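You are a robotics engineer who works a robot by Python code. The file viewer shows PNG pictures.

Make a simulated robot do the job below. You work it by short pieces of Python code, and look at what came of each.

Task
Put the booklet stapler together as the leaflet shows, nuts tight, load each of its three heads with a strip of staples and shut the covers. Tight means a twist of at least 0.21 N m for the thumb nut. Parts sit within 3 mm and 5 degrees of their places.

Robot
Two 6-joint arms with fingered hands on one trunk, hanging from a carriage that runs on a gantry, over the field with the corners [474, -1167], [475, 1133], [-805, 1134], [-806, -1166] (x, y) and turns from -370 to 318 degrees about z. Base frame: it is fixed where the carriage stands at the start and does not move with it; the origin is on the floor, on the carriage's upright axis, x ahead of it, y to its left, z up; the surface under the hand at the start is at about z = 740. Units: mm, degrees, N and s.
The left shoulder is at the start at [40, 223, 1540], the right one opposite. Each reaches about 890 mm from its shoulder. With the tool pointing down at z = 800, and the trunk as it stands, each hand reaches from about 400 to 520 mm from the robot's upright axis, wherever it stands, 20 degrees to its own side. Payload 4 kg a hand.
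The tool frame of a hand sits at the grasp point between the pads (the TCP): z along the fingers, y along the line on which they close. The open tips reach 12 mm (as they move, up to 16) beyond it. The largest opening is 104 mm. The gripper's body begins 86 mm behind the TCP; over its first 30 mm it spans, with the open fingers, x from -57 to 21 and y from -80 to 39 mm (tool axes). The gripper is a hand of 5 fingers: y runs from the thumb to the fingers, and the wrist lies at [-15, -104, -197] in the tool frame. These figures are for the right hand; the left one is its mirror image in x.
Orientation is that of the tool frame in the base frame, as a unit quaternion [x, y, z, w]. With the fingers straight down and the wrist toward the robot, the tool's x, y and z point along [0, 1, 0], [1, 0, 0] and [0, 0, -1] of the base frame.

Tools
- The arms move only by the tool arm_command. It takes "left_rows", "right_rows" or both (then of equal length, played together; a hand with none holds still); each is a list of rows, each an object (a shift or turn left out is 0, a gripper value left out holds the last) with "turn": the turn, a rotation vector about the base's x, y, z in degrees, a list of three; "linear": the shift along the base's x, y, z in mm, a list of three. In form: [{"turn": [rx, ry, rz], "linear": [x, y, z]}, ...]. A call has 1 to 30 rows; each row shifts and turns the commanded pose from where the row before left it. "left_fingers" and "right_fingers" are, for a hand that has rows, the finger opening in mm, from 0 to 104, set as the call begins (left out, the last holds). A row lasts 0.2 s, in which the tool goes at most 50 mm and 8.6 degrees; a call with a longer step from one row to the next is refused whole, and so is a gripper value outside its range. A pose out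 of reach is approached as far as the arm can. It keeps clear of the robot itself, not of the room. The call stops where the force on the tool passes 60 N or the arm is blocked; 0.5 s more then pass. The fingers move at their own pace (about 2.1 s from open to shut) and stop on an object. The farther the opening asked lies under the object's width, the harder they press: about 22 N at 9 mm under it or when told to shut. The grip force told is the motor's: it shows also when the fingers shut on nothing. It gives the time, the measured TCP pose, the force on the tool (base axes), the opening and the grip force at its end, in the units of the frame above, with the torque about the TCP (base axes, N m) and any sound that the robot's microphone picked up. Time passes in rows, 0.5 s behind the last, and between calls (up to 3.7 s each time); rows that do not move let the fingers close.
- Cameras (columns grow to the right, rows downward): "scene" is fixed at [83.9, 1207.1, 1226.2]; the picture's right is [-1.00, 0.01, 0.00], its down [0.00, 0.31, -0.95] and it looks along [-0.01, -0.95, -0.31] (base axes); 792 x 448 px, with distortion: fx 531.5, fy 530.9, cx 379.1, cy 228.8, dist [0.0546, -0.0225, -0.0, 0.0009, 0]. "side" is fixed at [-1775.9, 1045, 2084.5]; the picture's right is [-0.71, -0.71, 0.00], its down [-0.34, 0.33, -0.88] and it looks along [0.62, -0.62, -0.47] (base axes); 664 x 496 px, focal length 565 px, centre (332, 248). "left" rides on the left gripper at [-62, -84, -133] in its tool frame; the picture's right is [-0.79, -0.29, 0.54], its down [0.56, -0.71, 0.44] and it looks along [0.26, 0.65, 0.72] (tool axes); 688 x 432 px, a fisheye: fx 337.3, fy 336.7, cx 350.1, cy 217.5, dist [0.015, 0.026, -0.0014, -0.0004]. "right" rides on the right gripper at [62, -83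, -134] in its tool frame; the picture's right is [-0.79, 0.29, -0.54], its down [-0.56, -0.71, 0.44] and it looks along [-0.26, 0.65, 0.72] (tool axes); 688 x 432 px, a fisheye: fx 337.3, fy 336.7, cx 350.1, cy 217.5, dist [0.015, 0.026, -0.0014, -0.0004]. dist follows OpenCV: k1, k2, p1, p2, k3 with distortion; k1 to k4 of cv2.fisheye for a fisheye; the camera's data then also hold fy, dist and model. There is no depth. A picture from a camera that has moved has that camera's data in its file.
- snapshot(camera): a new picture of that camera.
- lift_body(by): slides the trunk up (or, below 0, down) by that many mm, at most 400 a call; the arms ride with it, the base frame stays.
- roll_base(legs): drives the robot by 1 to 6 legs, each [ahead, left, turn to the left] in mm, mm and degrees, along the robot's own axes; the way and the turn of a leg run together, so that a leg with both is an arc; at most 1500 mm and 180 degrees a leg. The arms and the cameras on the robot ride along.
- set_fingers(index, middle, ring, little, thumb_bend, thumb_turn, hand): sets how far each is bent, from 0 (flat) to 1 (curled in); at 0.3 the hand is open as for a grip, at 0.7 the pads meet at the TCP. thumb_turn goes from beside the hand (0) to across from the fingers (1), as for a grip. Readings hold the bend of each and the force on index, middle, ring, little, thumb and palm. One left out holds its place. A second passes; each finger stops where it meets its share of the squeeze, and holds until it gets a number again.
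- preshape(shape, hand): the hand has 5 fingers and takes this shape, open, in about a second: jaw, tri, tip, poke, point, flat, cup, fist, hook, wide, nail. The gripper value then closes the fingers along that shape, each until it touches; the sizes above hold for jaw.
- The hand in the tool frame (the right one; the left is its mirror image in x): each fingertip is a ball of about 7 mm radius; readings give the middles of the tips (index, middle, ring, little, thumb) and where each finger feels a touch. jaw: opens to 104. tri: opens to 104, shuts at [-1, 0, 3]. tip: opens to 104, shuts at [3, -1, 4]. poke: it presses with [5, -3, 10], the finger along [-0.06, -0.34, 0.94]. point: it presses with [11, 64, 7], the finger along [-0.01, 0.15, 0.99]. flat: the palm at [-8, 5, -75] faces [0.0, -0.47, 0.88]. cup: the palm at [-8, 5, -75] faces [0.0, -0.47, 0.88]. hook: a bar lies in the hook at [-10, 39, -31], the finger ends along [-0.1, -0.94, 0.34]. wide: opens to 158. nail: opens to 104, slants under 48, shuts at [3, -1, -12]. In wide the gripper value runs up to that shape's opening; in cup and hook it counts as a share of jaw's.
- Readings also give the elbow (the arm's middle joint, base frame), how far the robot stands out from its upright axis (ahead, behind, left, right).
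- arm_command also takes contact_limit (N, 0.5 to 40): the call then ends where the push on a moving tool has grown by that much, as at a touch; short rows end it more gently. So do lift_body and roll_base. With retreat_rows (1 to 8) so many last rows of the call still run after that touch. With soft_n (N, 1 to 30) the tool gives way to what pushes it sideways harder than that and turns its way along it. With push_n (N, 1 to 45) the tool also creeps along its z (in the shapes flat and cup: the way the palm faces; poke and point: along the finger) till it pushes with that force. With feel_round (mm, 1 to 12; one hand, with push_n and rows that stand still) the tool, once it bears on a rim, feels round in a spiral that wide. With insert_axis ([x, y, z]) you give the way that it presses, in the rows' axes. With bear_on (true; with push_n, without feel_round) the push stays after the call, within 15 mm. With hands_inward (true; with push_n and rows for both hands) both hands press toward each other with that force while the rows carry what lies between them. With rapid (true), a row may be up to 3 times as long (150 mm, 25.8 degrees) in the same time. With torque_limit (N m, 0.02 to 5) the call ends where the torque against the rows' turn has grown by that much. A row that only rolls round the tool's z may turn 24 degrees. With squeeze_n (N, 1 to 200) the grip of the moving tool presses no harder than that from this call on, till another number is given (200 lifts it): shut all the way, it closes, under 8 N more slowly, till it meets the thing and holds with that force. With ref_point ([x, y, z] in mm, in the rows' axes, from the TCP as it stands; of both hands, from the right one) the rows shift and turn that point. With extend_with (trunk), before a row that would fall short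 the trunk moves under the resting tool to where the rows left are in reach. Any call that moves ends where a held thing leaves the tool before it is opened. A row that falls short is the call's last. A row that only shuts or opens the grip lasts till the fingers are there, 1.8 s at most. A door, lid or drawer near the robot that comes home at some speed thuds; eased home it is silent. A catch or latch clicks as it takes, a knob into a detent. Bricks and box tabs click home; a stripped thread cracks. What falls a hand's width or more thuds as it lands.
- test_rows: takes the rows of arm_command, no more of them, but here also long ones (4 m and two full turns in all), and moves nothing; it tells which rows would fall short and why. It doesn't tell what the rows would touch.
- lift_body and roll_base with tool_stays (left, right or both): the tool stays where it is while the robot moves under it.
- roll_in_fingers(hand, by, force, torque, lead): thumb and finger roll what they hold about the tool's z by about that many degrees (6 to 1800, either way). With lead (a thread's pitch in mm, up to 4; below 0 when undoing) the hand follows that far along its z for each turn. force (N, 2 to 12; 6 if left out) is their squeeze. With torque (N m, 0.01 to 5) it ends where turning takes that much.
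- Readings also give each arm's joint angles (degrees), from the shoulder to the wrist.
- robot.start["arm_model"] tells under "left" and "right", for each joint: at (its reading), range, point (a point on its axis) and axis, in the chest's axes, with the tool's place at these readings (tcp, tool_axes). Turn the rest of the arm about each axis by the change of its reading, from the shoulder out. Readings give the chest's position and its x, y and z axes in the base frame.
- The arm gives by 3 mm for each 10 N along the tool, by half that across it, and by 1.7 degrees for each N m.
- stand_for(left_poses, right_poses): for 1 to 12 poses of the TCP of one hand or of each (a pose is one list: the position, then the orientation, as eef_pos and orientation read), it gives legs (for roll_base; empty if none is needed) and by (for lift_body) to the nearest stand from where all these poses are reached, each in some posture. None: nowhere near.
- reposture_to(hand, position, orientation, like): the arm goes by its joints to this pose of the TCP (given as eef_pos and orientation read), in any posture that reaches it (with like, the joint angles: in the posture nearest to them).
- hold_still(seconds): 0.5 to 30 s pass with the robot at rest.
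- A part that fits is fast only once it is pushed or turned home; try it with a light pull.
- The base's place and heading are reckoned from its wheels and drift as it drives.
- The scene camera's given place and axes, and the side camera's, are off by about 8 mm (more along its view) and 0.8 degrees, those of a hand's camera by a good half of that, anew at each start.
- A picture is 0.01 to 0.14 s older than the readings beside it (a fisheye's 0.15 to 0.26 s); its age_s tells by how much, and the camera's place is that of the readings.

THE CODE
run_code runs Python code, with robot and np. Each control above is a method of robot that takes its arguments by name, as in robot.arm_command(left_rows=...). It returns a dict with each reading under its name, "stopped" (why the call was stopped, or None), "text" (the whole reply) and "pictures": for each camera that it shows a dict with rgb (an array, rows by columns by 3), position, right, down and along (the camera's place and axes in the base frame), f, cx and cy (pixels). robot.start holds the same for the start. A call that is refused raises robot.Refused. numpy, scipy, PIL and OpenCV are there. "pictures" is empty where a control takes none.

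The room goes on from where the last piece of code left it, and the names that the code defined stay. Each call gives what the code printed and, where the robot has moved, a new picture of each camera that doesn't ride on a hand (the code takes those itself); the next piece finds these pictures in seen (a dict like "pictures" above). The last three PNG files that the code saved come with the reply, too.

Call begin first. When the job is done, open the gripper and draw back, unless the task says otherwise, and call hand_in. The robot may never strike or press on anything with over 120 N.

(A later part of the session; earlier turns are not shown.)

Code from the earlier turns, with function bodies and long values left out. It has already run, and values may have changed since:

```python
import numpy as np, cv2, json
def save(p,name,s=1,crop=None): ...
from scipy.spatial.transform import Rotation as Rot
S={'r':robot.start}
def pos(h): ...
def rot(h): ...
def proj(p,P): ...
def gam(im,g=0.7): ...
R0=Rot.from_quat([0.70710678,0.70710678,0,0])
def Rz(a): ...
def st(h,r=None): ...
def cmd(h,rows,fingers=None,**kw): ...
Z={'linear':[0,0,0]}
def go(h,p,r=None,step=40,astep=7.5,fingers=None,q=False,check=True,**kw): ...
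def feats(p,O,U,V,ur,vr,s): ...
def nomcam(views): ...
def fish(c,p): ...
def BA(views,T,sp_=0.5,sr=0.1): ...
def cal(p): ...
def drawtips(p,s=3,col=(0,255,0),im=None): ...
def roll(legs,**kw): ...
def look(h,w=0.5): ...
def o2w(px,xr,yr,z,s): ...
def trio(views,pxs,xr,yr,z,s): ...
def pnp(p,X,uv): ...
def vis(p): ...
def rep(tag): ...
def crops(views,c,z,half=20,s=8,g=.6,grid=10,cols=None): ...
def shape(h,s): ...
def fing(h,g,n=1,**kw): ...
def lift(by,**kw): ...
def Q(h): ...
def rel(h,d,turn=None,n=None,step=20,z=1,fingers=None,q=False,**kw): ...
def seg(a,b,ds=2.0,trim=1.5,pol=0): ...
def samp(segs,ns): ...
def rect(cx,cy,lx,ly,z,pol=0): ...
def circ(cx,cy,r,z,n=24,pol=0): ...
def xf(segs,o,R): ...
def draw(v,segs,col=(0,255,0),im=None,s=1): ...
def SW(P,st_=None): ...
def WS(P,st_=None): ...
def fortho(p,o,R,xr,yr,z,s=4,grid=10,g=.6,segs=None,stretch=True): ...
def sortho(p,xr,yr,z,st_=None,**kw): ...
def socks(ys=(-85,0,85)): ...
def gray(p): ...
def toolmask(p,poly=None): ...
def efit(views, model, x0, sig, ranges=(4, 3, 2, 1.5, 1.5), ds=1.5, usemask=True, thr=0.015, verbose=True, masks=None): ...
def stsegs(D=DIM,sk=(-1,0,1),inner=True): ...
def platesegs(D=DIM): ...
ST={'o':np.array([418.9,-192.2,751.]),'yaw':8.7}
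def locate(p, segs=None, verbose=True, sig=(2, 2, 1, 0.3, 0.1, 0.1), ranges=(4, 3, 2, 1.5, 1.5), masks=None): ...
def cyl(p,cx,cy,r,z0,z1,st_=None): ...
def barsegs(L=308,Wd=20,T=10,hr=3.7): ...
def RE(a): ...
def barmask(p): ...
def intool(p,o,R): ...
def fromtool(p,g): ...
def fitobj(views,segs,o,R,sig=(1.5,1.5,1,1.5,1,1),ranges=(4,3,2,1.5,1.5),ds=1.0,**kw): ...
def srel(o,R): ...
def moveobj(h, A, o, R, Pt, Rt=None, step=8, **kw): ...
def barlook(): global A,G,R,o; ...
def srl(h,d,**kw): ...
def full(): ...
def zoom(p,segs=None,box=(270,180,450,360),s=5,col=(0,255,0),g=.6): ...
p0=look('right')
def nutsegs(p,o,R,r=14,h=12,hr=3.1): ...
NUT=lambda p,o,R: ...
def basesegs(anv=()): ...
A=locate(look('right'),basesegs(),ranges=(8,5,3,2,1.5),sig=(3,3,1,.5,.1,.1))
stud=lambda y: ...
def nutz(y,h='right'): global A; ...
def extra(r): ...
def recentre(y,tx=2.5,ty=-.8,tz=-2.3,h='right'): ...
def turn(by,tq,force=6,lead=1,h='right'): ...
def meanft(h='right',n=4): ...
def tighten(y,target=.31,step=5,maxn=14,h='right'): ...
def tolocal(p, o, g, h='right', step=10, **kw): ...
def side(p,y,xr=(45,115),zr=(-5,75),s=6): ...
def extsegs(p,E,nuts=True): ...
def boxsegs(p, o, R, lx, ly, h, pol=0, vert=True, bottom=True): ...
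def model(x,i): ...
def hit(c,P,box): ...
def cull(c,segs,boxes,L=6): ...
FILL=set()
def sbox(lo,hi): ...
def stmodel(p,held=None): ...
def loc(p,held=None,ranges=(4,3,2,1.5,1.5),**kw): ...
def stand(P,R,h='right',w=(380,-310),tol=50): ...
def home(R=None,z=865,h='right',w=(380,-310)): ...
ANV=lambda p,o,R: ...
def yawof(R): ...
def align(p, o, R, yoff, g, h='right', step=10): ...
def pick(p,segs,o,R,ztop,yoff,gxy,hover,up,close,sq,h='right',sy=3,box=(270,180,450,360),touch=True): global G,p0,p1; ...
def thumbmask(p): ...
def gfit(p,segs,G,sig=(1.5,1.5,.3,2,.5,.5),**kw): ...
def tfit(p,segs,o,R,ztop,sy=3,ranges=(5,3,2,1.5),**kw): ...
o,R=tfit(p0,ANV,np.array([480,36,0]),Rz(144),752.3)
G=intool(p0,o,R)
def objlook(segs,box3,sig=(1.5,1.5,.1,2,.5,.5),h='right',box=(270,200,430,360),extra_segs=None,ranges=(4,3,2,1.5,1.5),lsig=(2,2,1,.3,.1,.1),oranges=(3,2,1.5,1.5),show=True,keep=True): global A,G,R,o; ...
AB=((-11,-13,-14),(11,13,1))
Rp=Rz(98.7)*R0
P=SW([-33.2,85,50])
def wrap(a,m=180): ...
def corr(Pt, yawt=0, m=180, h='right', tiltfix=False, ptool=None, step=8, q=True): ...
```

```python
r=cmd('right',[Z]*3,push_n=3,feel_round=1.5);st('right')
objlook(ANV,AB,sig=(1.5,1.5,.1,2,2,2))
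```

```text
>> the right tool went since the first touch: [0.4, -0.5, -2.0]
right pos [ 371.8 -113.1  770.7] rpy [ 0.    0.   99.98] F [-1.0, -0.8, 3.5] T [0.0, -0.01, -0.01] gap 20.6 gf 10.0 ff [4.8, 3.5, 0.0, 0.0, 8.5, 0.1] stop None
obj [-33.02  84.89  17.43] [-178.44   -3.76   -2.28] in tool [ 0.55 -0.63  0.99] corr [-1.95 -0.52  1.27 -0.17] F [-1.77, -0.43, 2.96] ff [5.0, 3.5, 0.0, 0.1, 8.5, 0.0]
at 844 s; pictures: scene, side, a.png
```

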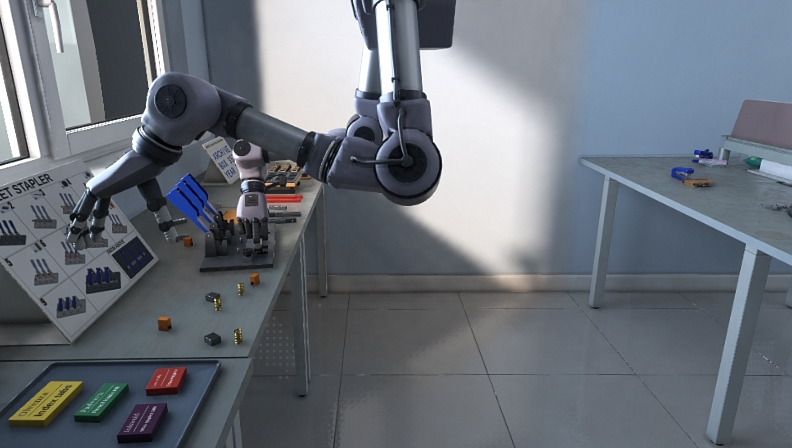

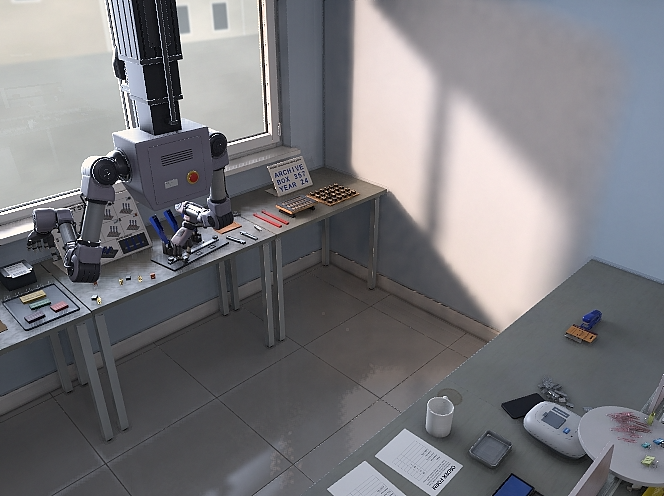

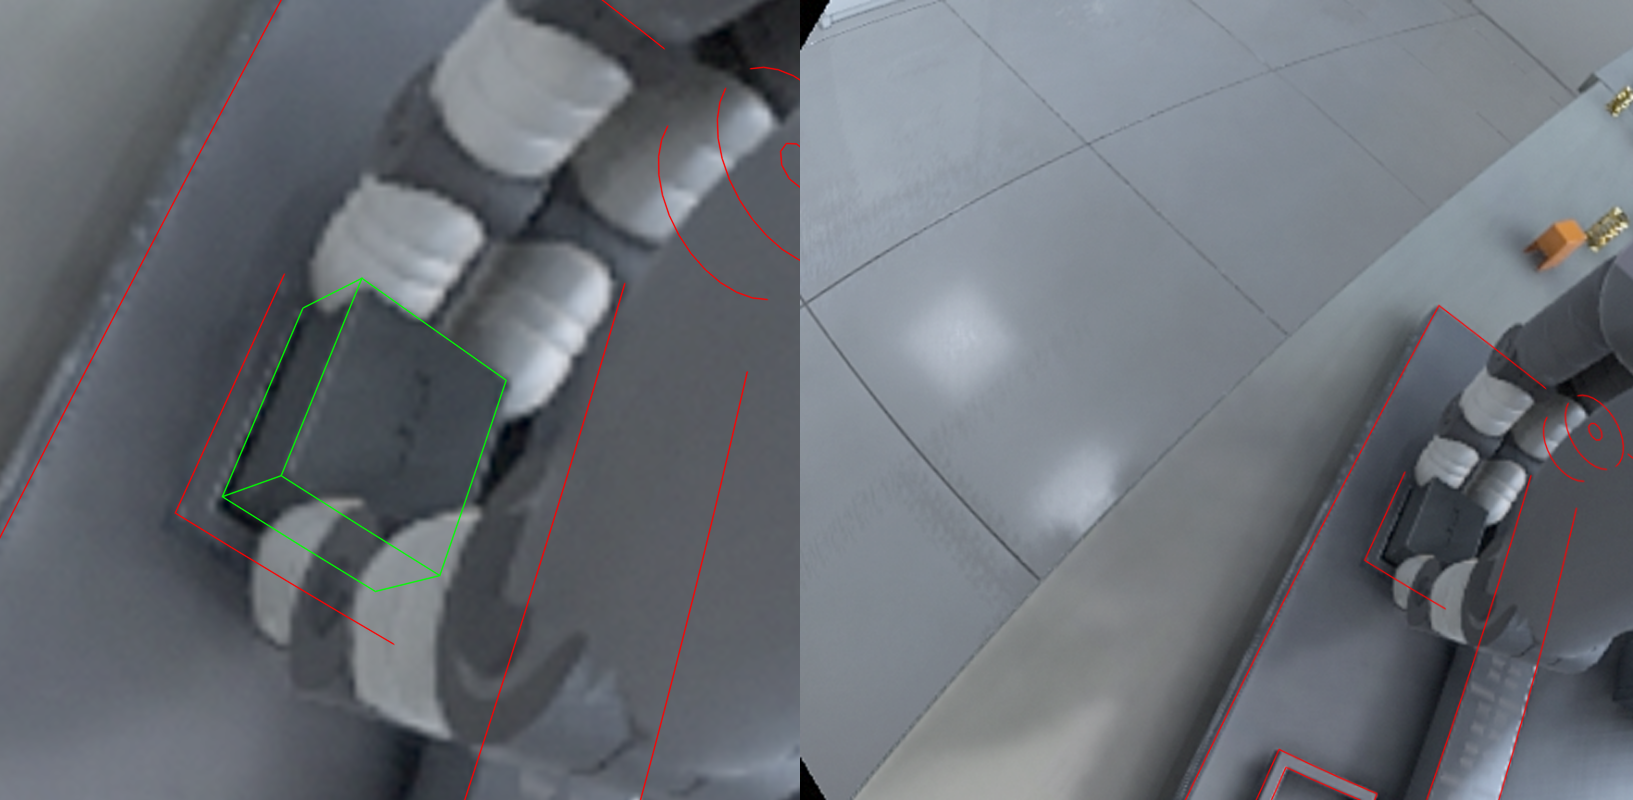

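```python
rel('right',[0,0,0.8],q=True)
fing('right',34,n=2)
rel('right',[0,0,25],n=4,q=True)
FILL.add(1)
def anvcheck(k,z=13):
    global A
    A=loc(look('right'))
    sg=lambda p,o,R: boxsegs(p,o,R,19.9,23.6,7,bottom=False)
    o,R=fitobj([A],sg,SW([-33.2,85*k,z]),Rz(ST['yaw']),sig=(.25,.25,3,1,2,2),ds=.6,masks=[thumbmask(A)],ranges=(6,4,3,2,1.5),verbose=False);print('anvil',k,*srel(o,R))
    uv=proj(A,o)[0].astype(int);bx=(uv[0]-60,uv[1]-60,uv[0]+60,uv[1]+60)
    return np.hstack([zoom(A,xf(sg(A,o,R),o,R),box=bx,s=6,g=.5),zoom(A,None,box=bx,s=6,g=.5)])
save(anvcheck(1),'a.png')
```

```text
anvil 1 [-33.08  84.78  18.87] [-0.18 -2.77 -0.11]
at 847 s; pictures: scene, side, a.png
```

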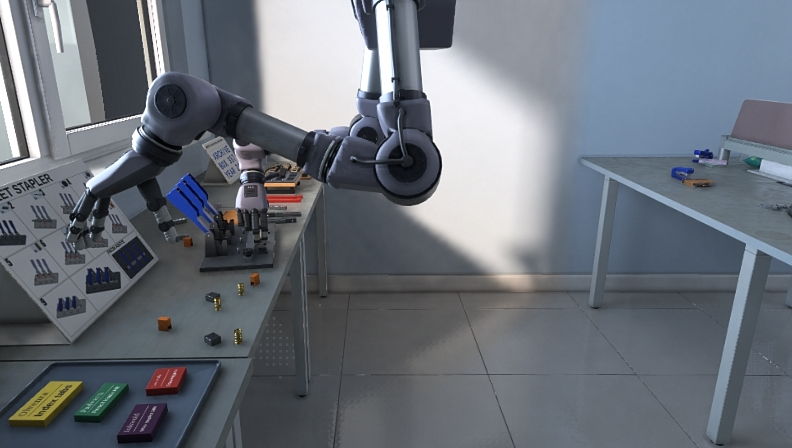

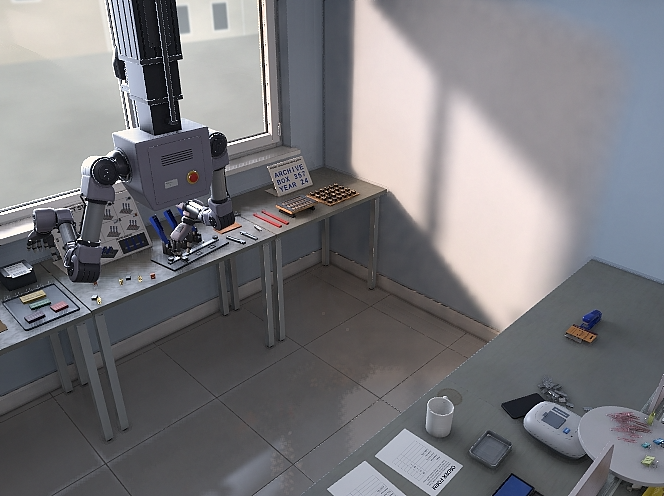

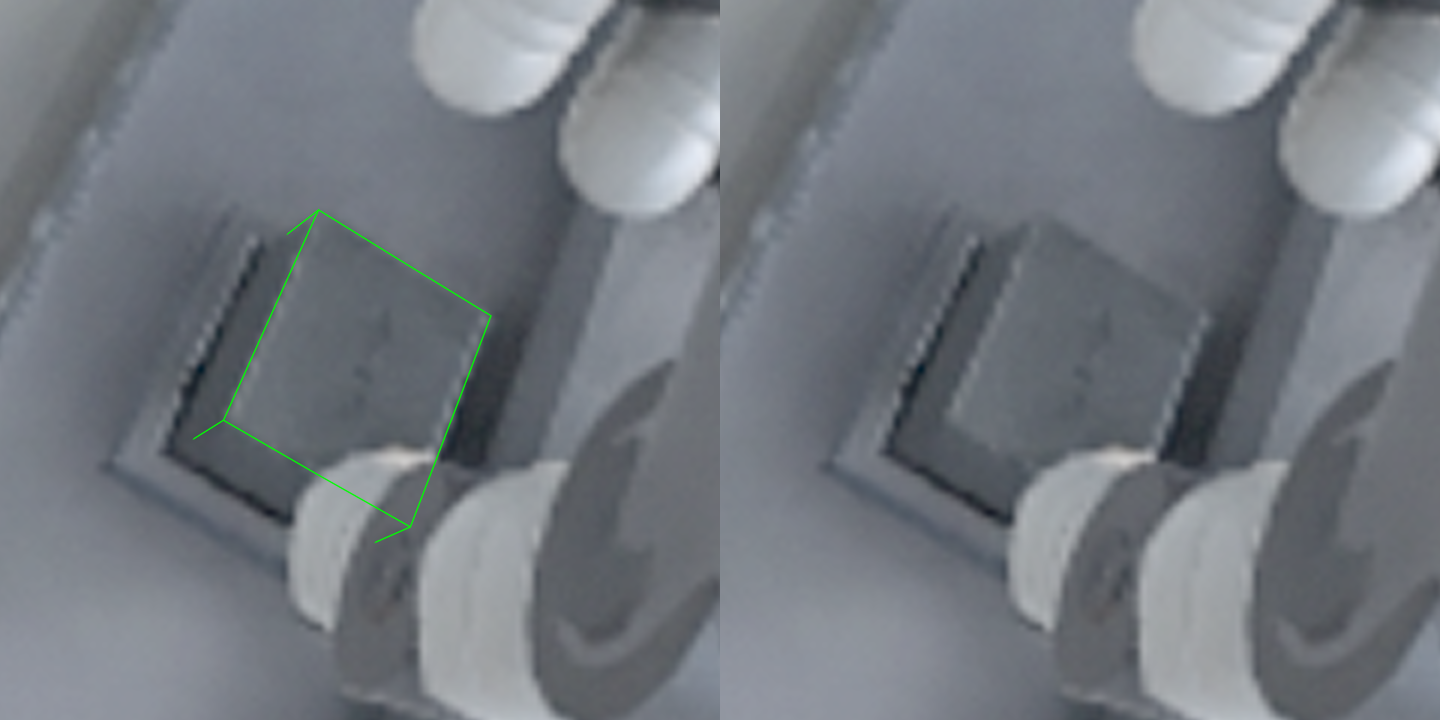

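```python
rel('right',[0,0,10],n=2,q=True)
shape('right','poke');print(S['r']['right_fingertips'])
A=loc(look('right'));tip=np.array(A['tips'][0]);print(tip)
tolocal(A,SW([-33.2,85,19]),[tip[0],tip[1]-1.5,tip[2]+10+8],q=True)
A=loc(look('right'));print(WS(A['tcp']+Rot.from_quat(A['q']).apply(A['tips'][0])))
save(drawtips(A,2),'a.png')
```

```text
[[4.3, -3.5, 2.3], [-9.1, -3.7, -44.9], [-25.8, -7.2, -48.6], [-41.6, -8.4, -53.7], [14.9, 0.9, -34.4]]
[ 4.8 -1.   3.2]
[-33.36  87.37  37.27]
at 852 s; pictures: scene, side, a.png
```

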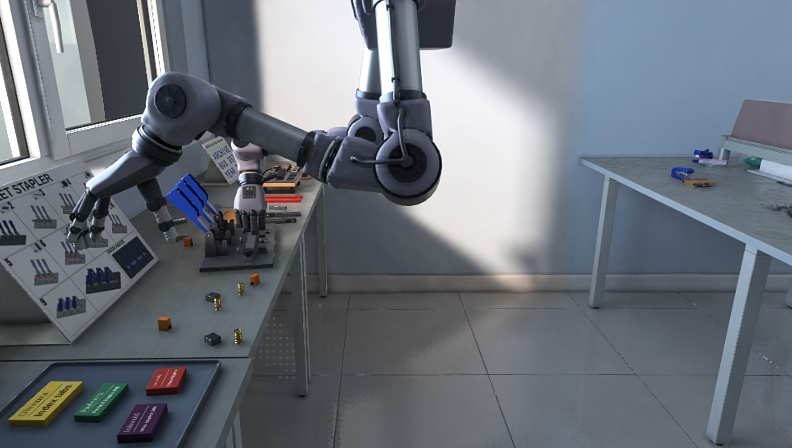

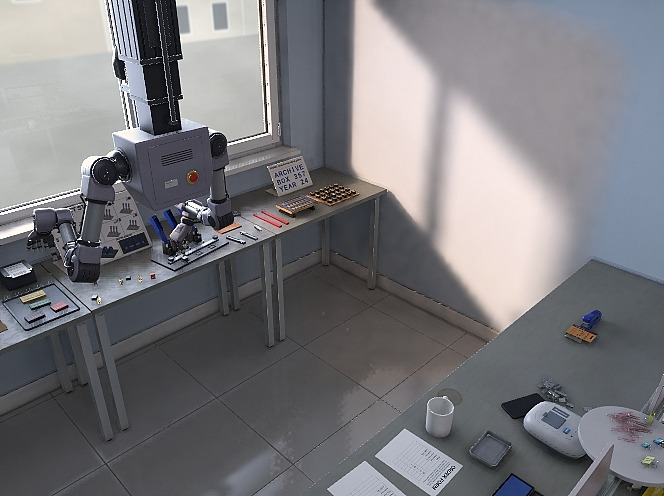

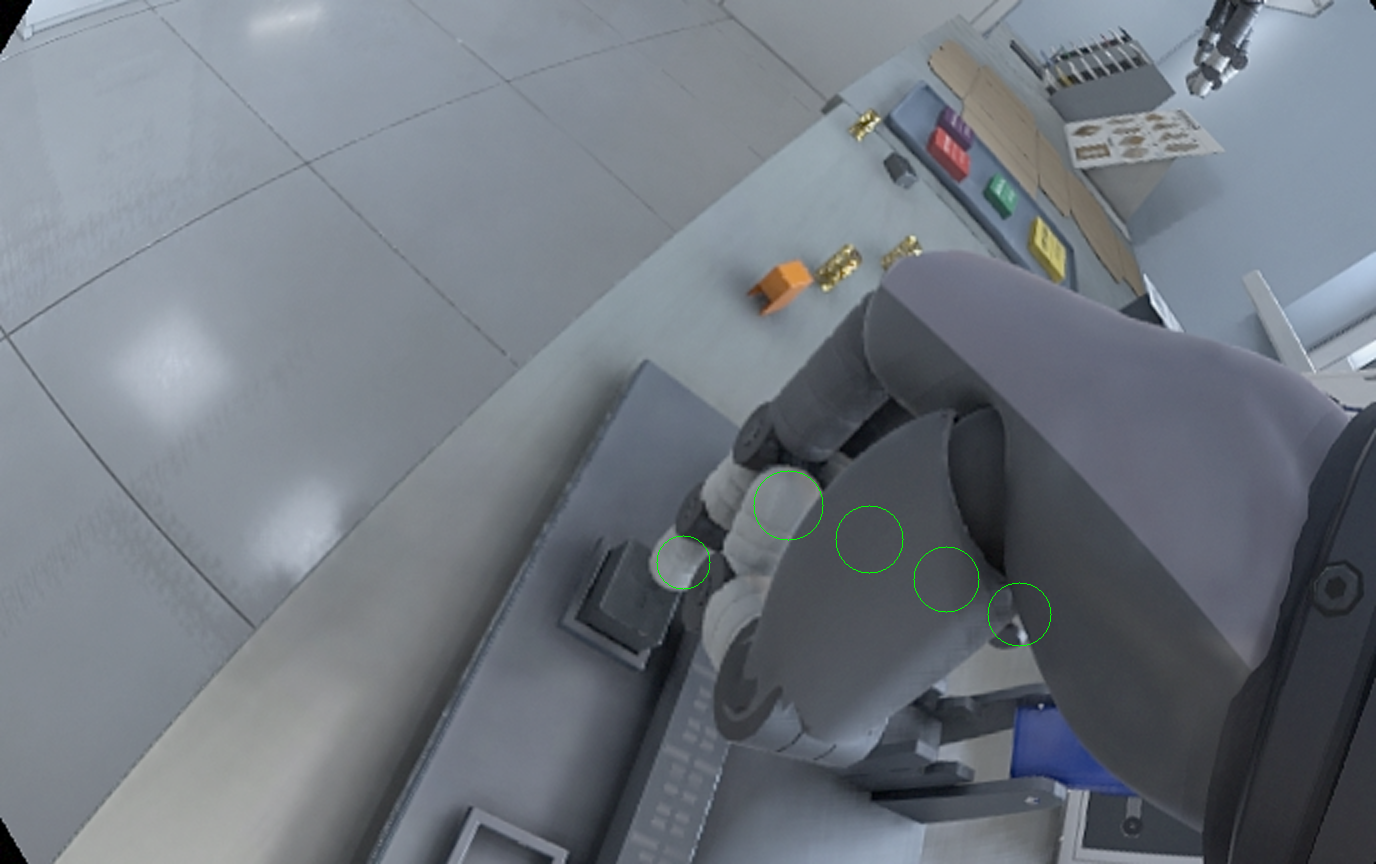

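```python
srl('right',[0,-1,-14],n=10,z=0,contact_limit=2)
def pstat():
    global A
    A=loc(look('right'));print('tcp',WS(A['tcp']),'tip',WS(A['tcp']+Rot.from_quat(A['q']).apply(A['tips'][0])),'F',S['r']['right_mean force'])
pstat()
for i in range(6):
    r=rel('right',[0,0,-2],n=2,z=1,q=True);pstat()
    if S['r']['right_mean force'][2]>14: break
rel('right',[0,0,25],n=4,q=True)
save(anvcheck(1,15),'a.png')
```

```text
>> stopped in row 9 (right hand): the force on the tool changed by as much as was asked; the commanded pose now lies on the row's line, as far along as the tool got
right pos [ 376.5 -111.6  781.8] rpy [ 0.    0.   99.98] F [-0.3, 0.5, 0.8] T [-0.01, -0.01, -0.04] gap 0.0 gf 0.0 ff [0.7, 0.0, 0.0, 0.0, 0.1, 0.1] stop stopped in row 9 (right hand): the force on the tool changed by as much as was asked; the commanded pose now lies on the row's line, as far along as the tool got
tcp [-29.56  86.35  30.54] tip [-34.04  85.16  27.64] F [0.11, 0.08, 0.59]
tcp [-29.4   86.44  30.22] tip [-33.88  85.26  27.32] F [-0.36, 0.43, 2.95]
tcp [-29.59  86.31  27.08] tip [-34.07  85.13  24.18] F [0.05, 0.04, 0.66]
tcp [-29.29  86.83  25.76] tip [-33.85  84.34  23.56] F [-0.71, 0.09, 3.78]
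tcp [-29.19  86.58  26.72] tip [-34.07  84.88  23.23] F [-2.26, 0.23, 10.84]
tcp [-29.07  86.14  26.49] tip [-34.36  85.23  23.3 ] F [-2.74, 0.56, 16.89]
anvil 1 [-33.5   84.8   14.58] [ 0.21 -3.65  1.91]
at 863 s; pictures: scene, side, a.png
```

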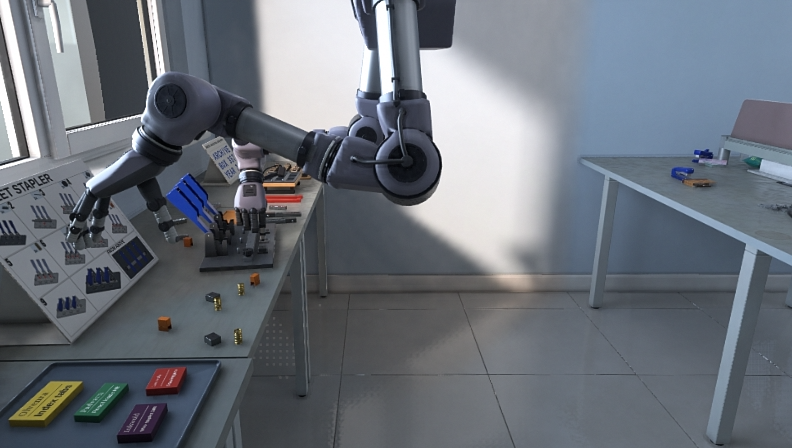

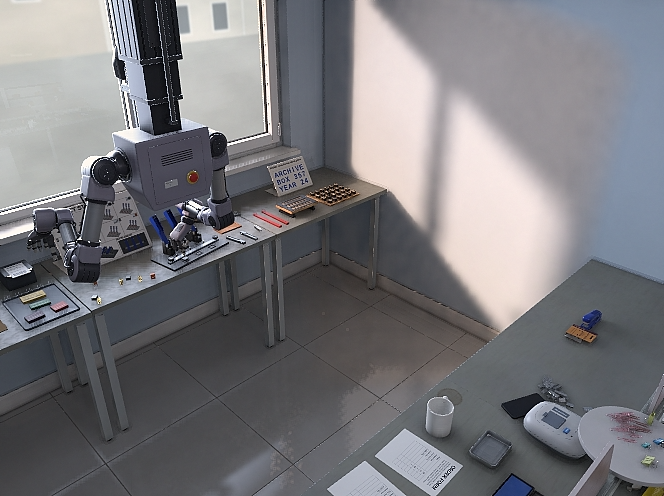

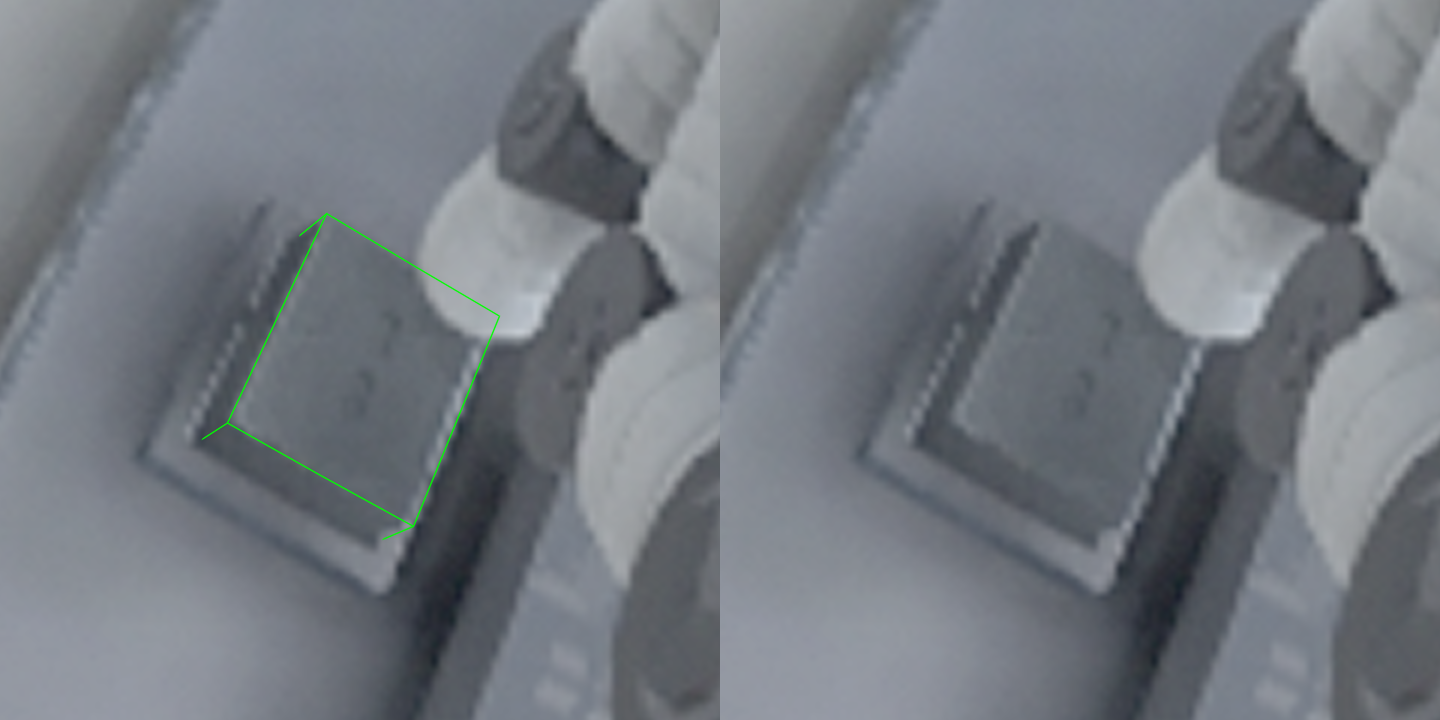

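```python
def travel(P,R,h='right',z=860,via=None):
    # rise, turn and drive with the hand clear in front of the covers, then come down to P
    c=pos(h)
    if c[2]<z-8: go(h,[c[0],c[1],z],q=True) if not (c[0]>455 and -330<c[1]<-20) else (go(h,[c[0],c[1],min(z,c[2]+35)],q=True),go(h,[440,c[1],z],q=True))
    Hm=home(R,z);Hm[0]=min(Hm[0],440)
    y0=yawof(rot(h)*R0.inv());y1=yawof(R*R0.inv())
    if abs(y1-y0)>100:
        Rm=Rz((y0+y1)/2)*R0;H2=home(Rm,z);H2[0]=min(H2[0],440);go(h,H2,Rm,q=True)
    go(h,Hm,R,q=True)
    b=np.array(S['r']['robot x, y, heading']);W_=np.array(P,float)+R.apply([-15,-104,-197]);d=W_[:2]-np.array([380,-310])-b[:2]
    dx=d[0] if abs(d[0])>40 else 0
    if abs(d[1])>50:
        dl=Rz(-b[2]).apply([min(dx,0),d[1],0]);roll([[dl[0],dl[1],-b[2]]])
        if dx>0: roll([[dx,0,0]])
    elif dx: roll([[dx,0,0]])
    go(h,[P[0],P[1],max(P[2],min(z,P[2]+40))],R,q=True);go(h,P,R)
rel('right',[0,0,30],n=3,q=True)
shape('right','tri');fing('right',42,squeeze_n=10)
travel([424,150,800],Rz(-30.4)*R0)
p=look('right');o,R=tfit(p,ANV,np.array([425.7,151.1,0]),Rz(59.6),752.5,ranges=(8,5,3,2,1.5));print(o,yawof(R))
save(zoom(p,xf(ANV(p,o,R),o,R),box=(230,200,430,380),s=4),'a.png')
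```

```text
base [-51.5, 497.5, 0.0] None
right pos [422.6 152.1 799.1] rpy [  0.26  -0.01 -30.25] F [-0.4, 0.1, 0.6] T [-0.03, 0.0, -0.01] gap 42.1 gf 0.0 ff [0.0, 0.0, 0.0, 0.1, 0.1, 0.0] stop None
[426.07 152.22 752.  ] 59.41392084441795
at 878 s; pictures: scene, side, a.png
```

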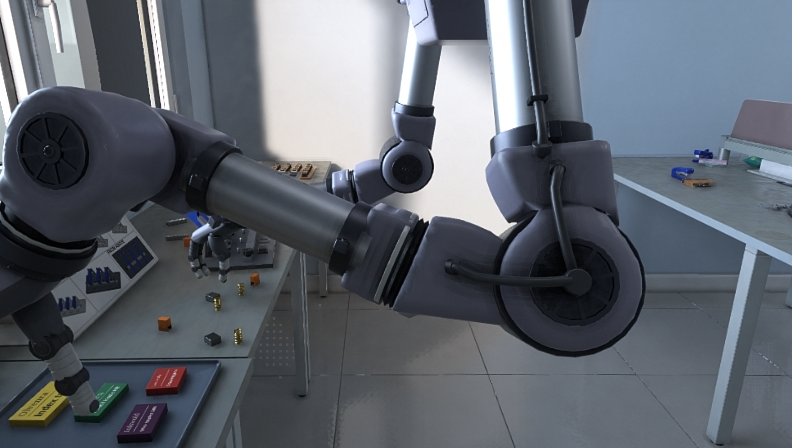

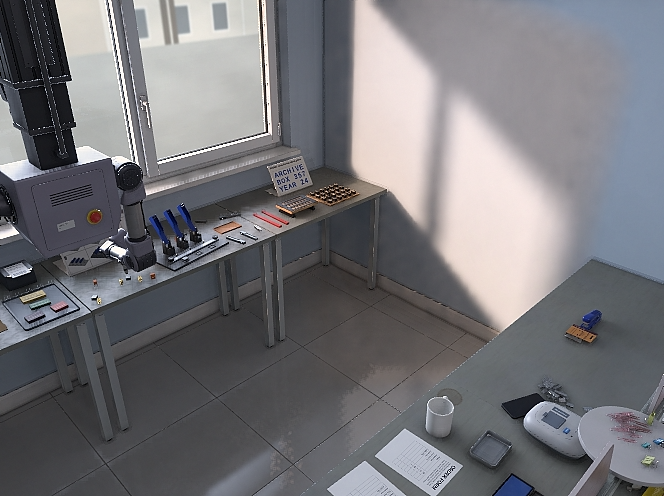

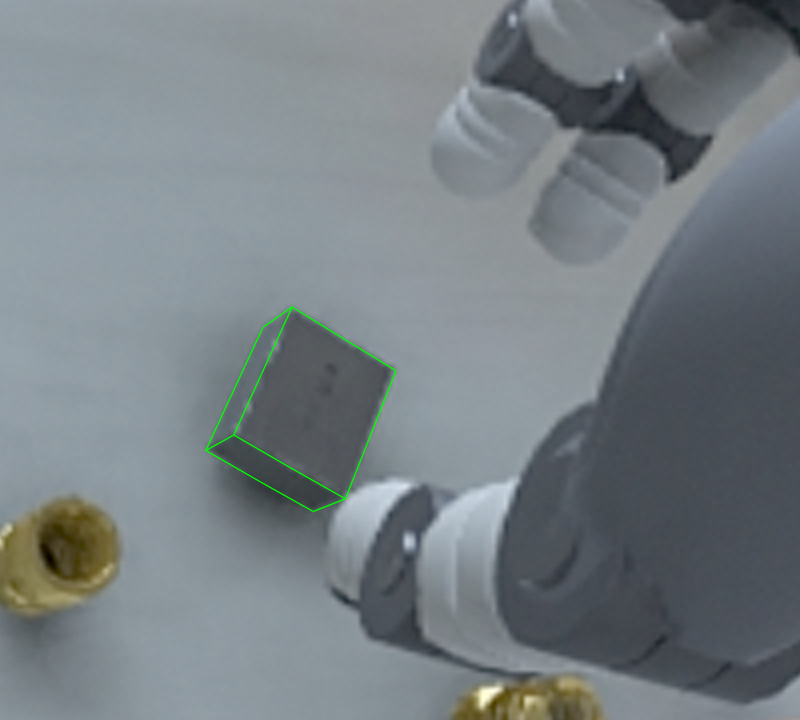

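```python
pick(p,ANV,o,R,752.5,-90,(-.8,-.7),16,3.5,10,10)
import shutil;shutil.copy('a.png','b.png')
travel(SW([-33.2,0,50]),Rp)
objlook(ANV,AB,ranges=(8,5,3,2,1.5),lsig=(3,3,1,.5,.1,.1))
corr([-33.2,0,26]);objlook(ANV,AB,show=False)
corr([-33.2,0,22]);objlook(ANV,AB)
```

```text
hover [426.27 150.48 752.14] 58.9957977390781 [-2.17 -0.57 17.26]
  >> stopped in row 10 (right hand): the force on the tool changed by as much as was asked; the commanded pose now lies on the row's line, as far along as the tool got
right pos [427.5 150.  752.4] rpy [ -0.31  -0.09 -31.08] F [-0.2, 0.4, 0.4] T [0.0, -0.01, -0.02] gap 42.3 gf 0.1 ff [0.2, 0.0, 0.0, 0.0, 0.4, 0.0] stop stopped in row 10 (right hand): the force on the tool changed by as much as was asked; the commanded pose now lies on the row's line, as far along as the tool got
right pos [427.3 149.4 756. ] rpy [ -0.26   0.01 -31.18] F [-0.5, 0.6, -0.1] T [-0.01, 0.02, 0.03] gap 19.0 gf 9.8 ff [5.1, 4.3, 0.1, 0.0, 9.3, 0.0] stop None
gripped [-0.83 -0.77  3.81] -0.13587006297837334 [[6.4, 16.5, 4.4], [-9.8, 16.1, 4.0], [-26.6, -5.0, -66.6], [-43.0, -7.8, -70.0], [0.1, -18.3, 3.2]]
right pos [427.3 151.8 784.7] rpy [ -0.31  -0.09 -31.02] F [0.2, 0.4, -0.6] T [-0.01, 0.02, -0.05] gap 19.0 gf 9.8 ff [5.2, 4.4, 0.0, 0.0, 9.3, 0.1] stop None
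lifted [-1.22 -0.46  4.06] [58.7  -3.51  2.97] [5.1, 4.3, 0.0, 0.0, 9.3, 0.1]
base [-50.6, 8.8, 0.3] None
base [39.0, 14.9, 0.4] None
right pos [ 386.2 -197.   803.9] rpy [ 0.01  0.11 98.72] F [-0.3, -0.1, -0.5] T [0.01, 0.0, 0.01] gap 19.3 gf 9.8 ff [4.7, 3.9, 0.0, 0.0, 8.6, 0.0] stop None
obj [-31.28  -1.16  48.99] [178.81  -4.12   3.01] in tool [-1.38 -1.11  4.08] corr [-0.22 -0.1  -0.07  0.01] F [-0.02, 0.06, -0.42] ff [4.7, 3.9, 0.0, 0.0, 8.5, 0.1]
obj [-32.66   0.49  25.  ] [179.63  -4.4    2.88] in tool [-1.41 -1.    4.05] corr [-0.19 -0.18  1.05 -0.17] F [-0.3, 0.01, -0.31] ff [4.6, 3.9, 0.0, 0.0, 8.6, 0.0]
obj [-32.74   0.27  21.83] [178.93  -4.27   2.55] in tool [-1.25 -1.24  4.02] corr [-1.56  0.19  0.54 -0.19] F [0.0, 0.17, -0.34] ff [5.3, 3.8, 0.0, 0.0, 9.1, 0.0]
at 903 s; pictures: scene, side, b.png, a.png
```

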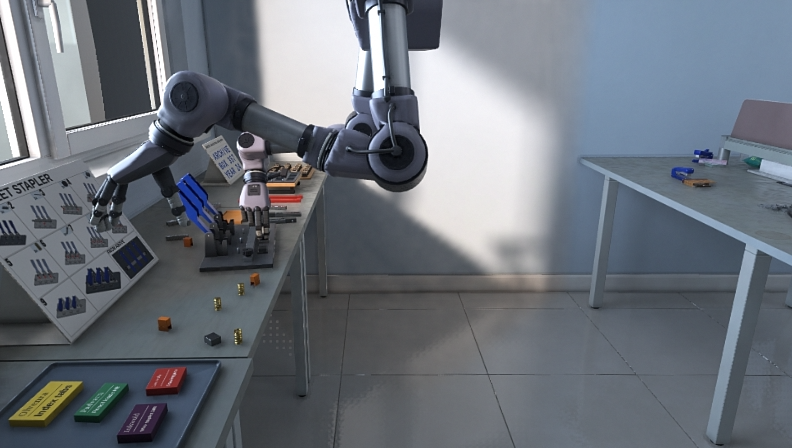

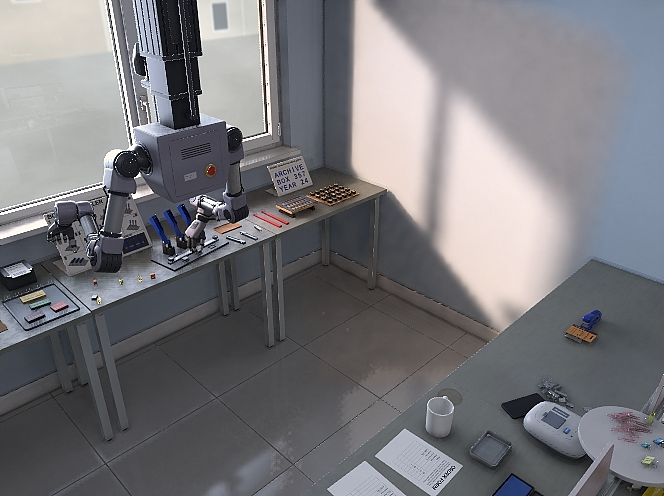

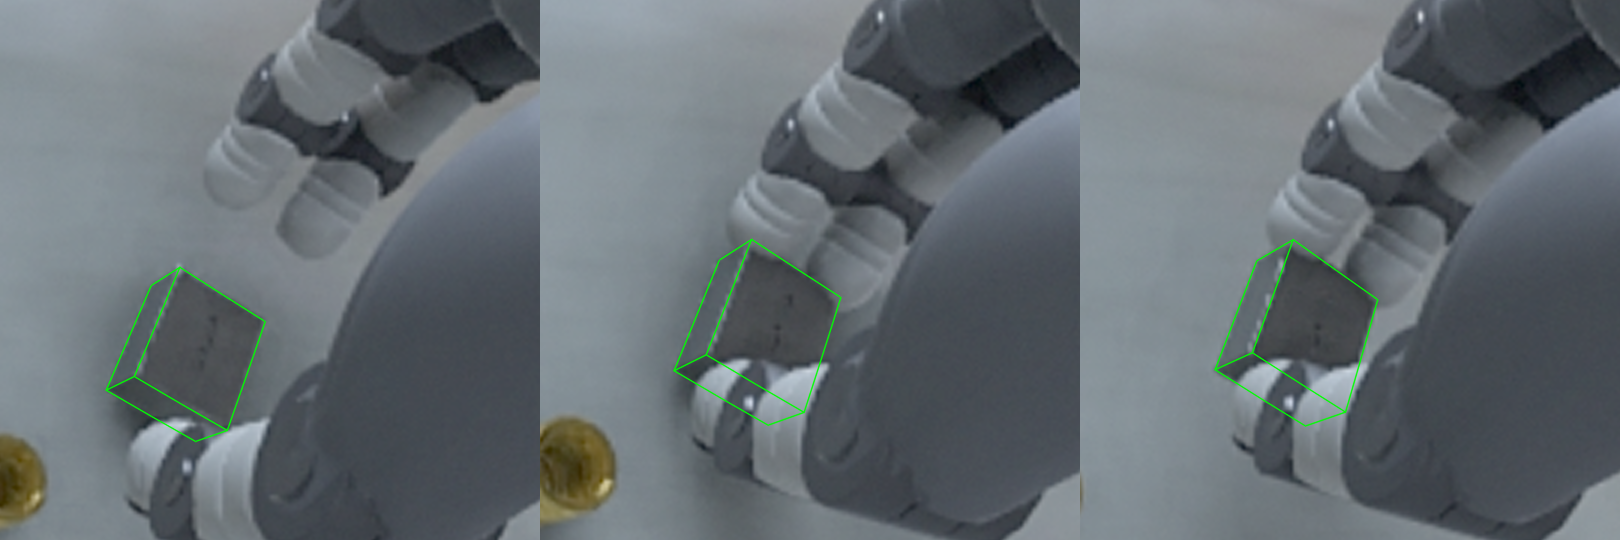

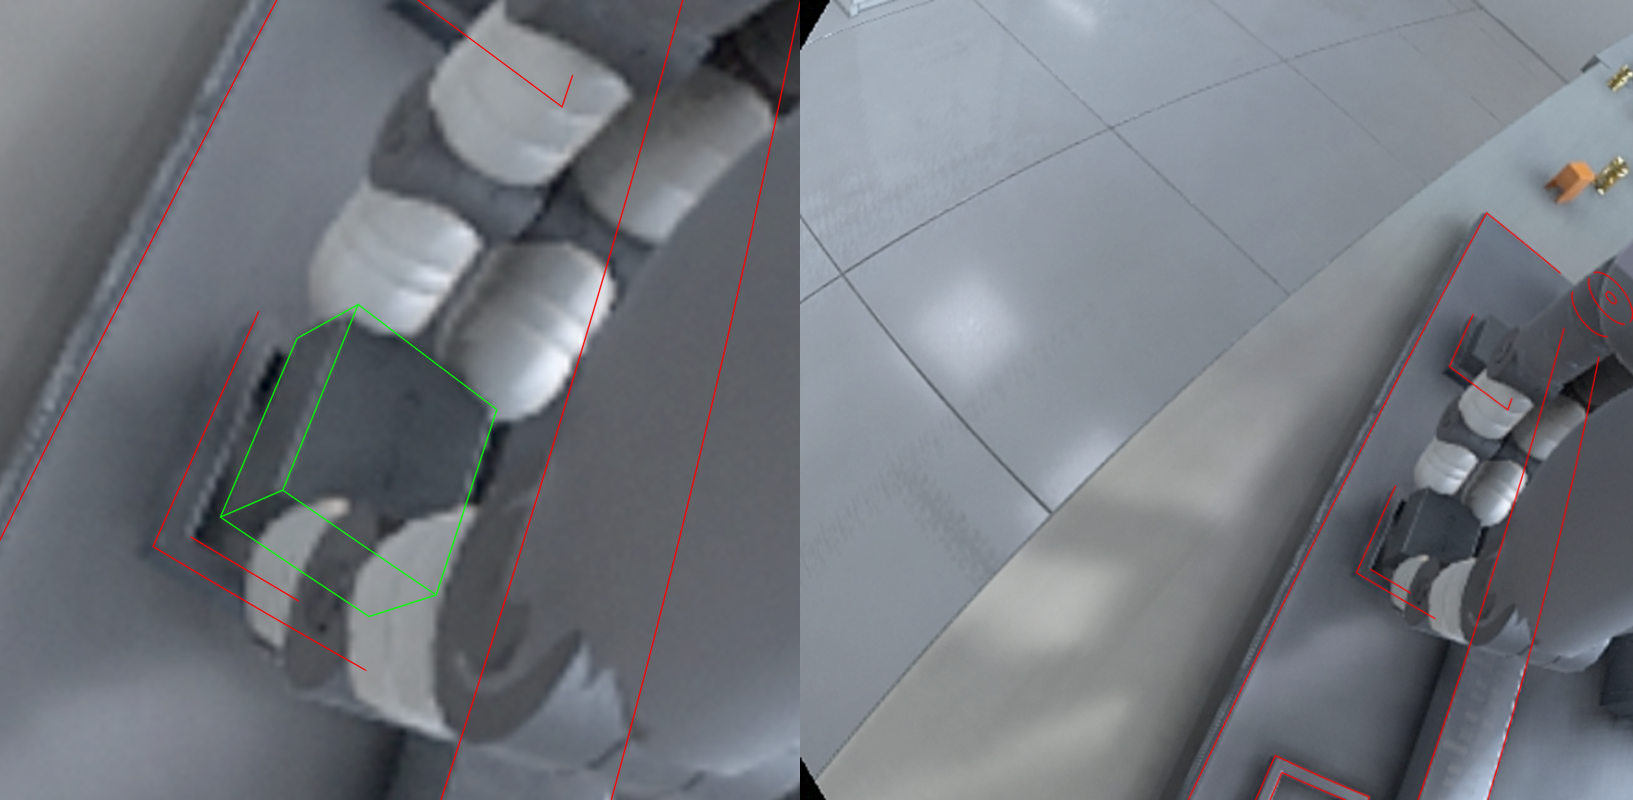

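```python
r=cmd('right',[Z]*3,push_n=4,feel_round=1.5);st('right')
objlook(ANV,AB,sig=(1.5,1.5,.1,2,2,2))
```

```text
>> the right tool went since the first touch: [-0.8, -0.3, -2.8]
right pos [ 384.3 -196.8  769.3] rpy [ -0.66  -0.98 100.1 ] F [-1.1, -0.2, 2.9] T [0.04, 0.01, -0.01] gap 20.1 gf 10.5 ff [5.1, 6.1, 0.0, 0.1, 9.6, 0.0] stop None
obj [-33.49   0.51  14.11] [-179.66    6.72    1.53] in tool [-1.18 -0.33  4.06] corr [-0.16 -0.06  0.04 -0.22] F [-0.55, -0.53, 2.64] ff [5.2, 6.1, 0.0, 0.0, 9.7, 0.1]
at 920 s; pictures: scene, side, a.png
```

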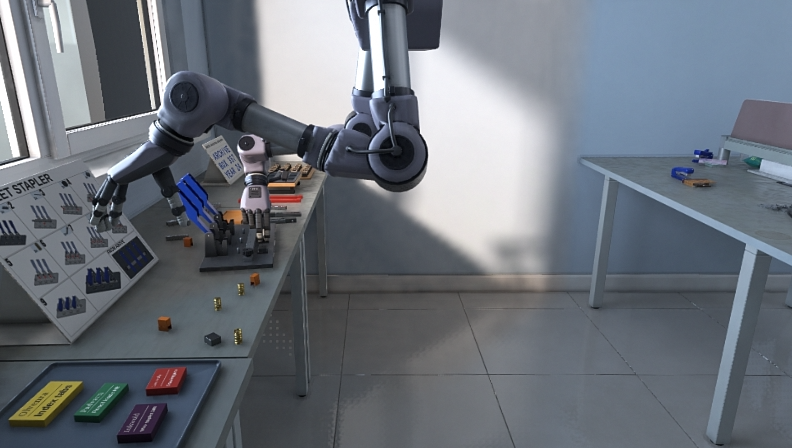

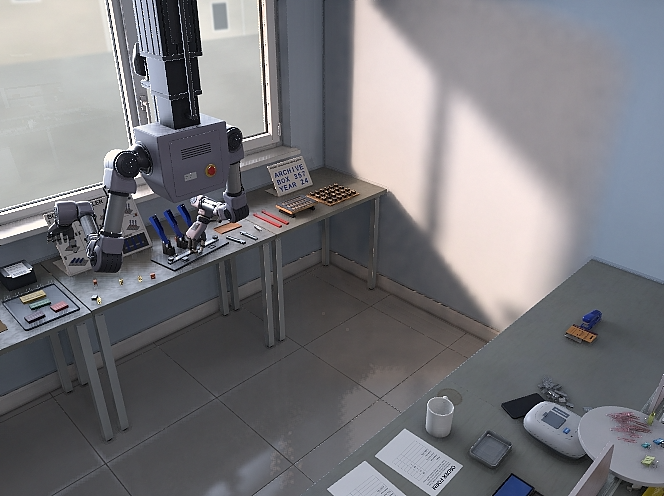

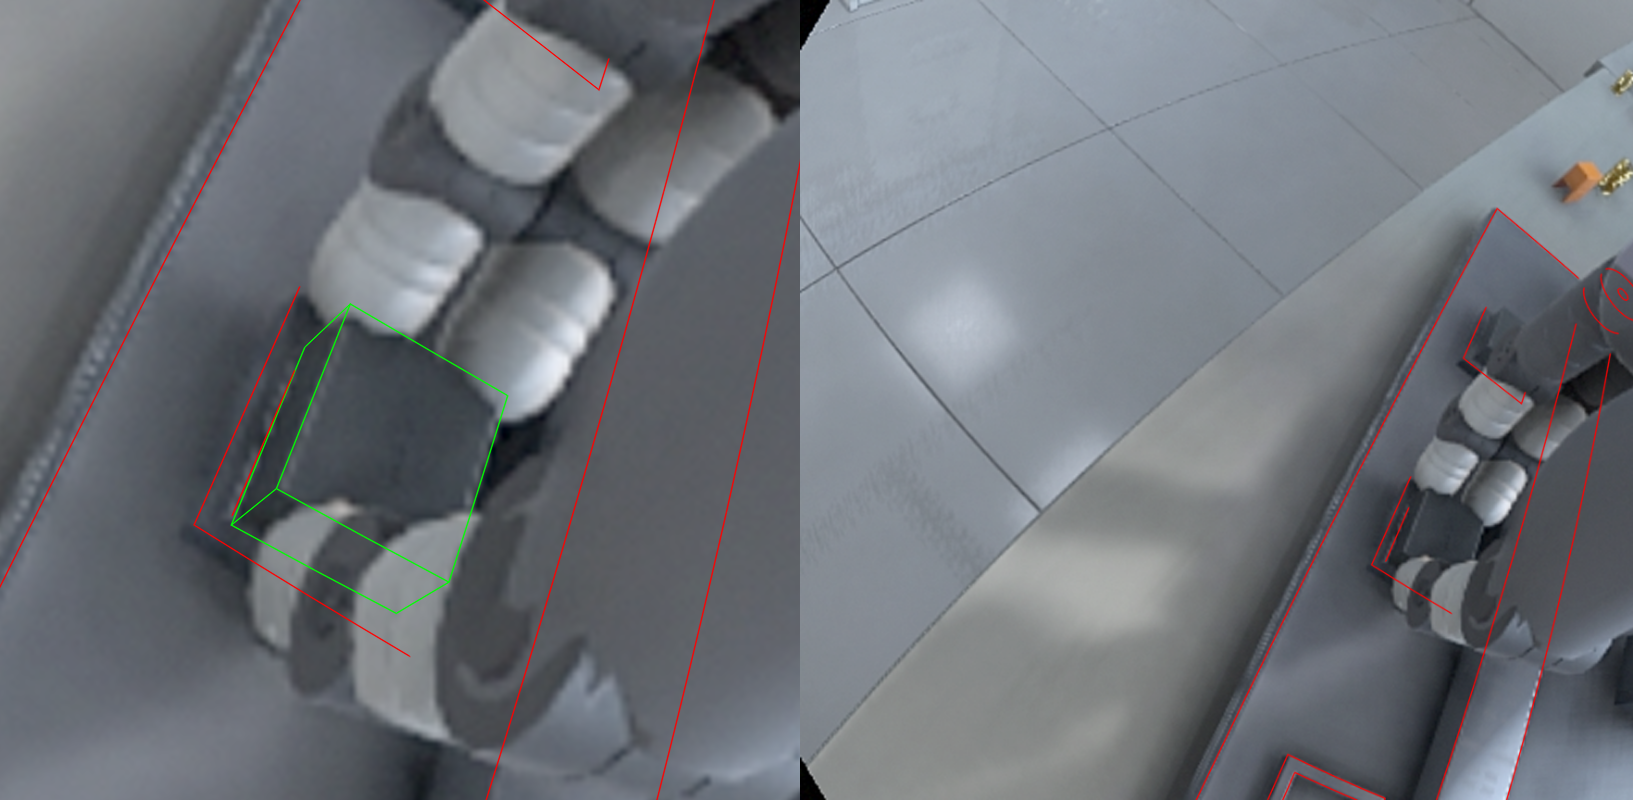

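```python
def anvpress(k):
    global A
    fing('right',34,n=2)
    rel('right',[0,0,30],n=4,q=True)
    FILL.add(k);a=anvcheck(k,15)
    shape('right','poke')
    A=loc(look('right'))
    tolocal(A,SW([-33.2,85*k,19]),[4.6,-2,19],q=True)
    srl('right',[0,0,-16],n=10,z=0,contact_limit=2);pstat()
    for i in range(7):
        r=rel('right',[0,0,-2],n=2,z=1,q=True);pstat()
        if S['r']['right_mean force'][2]>11: break
    rel('right',[0,0,30],n=4,q=True)
    save(np.vstack([a,anvcheck(k,14.5)])[::2,::2],'b.png')
anvpress(0)
rel('right',[0,0,25],n=3,q=True)
shape('right','tri');fing('right',42,squeeze_n=10)
travel([373,332,800],Rz(-45)*R0)
p=look('right');o,R=tfit(p,ANV,np.array([375,332,0]),Rz(45),752.5,ranges=(8,5,3,2,1.5),sy=5);print(o,yawof(R))
save(zoom(p,xf(ANV(p,o,R),o,R),box=(180,200,430,400),s=4),'a.png')
```

```text
anvil 0 [-33.48  -0.06  14.  ] [ 0.41 -2.21  1.58]
  >> stopped in row 10 (right hand): the force on the tool changed by as much as was asked; the commanded pose now lies on the row's line, as far along as the tool got
right pos [ 390.4 -194.5  778.2] rpy [ -0.65  -0.86 100.1 ] F [-0.6, 0.4, 2.1] T [-0.01, 0.03, -0.01] gap 0.1 gf 0.2 ff [1.0, 0.1, 0.0, 0.0, 0.1, 0.0] stop stopped in row 10 (right hand): the force on the tool changed by as much as was asked; the commanded pose now lies on the row's line, as far along as the tool got
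tcp [-28.25   1.71  27.08] tip [-32.48   0.34  24.51] F [0.1, 0.26, 0.53]
tcp [-28.23   1.74  26.92] tip [-32.47   0.36  24.35] F [-0.4, 0.13, 2.55]
tcp [-28.09   2.6   26.5 ] tip [-32.64   1.42  24.44] F [-1.67, 1.49, 8.06]
tcp [-27.09   2.69  25.59] tip [-31.5   -5.03  26.  ] F [-1.45, 2.62, 9.7]
tcp [-27.42   2.2   22.47] tip [-32.77  -7.97  24.16] F [-1.28, 2.02, 9.21]
tcp [-27.51   2.77  22.19] tip [-32.86  -7.4   23.88] F [-1.85, 2.87, 14.13]
anvil 0 [-33.12  -0.46  14.21] [ 0.78 -3.37  1.53]
base [-87.6, 712.2, 0.3] None
right pos [373.4 333.5 803.1] rpy [  0.09   0.21 -44.72] F [-0.1, -0.5, -0.4] T [0.01, 0.01, -0.02] gap 41.9 gf 0.0 ff [0.0, 0.0, 0.0, 0.0, 0.0, 0.0] stop None
[375.38 331.82 752.29] 47.58438613541021
at 955 s; pictures: scene, side, b.png, a.png
```

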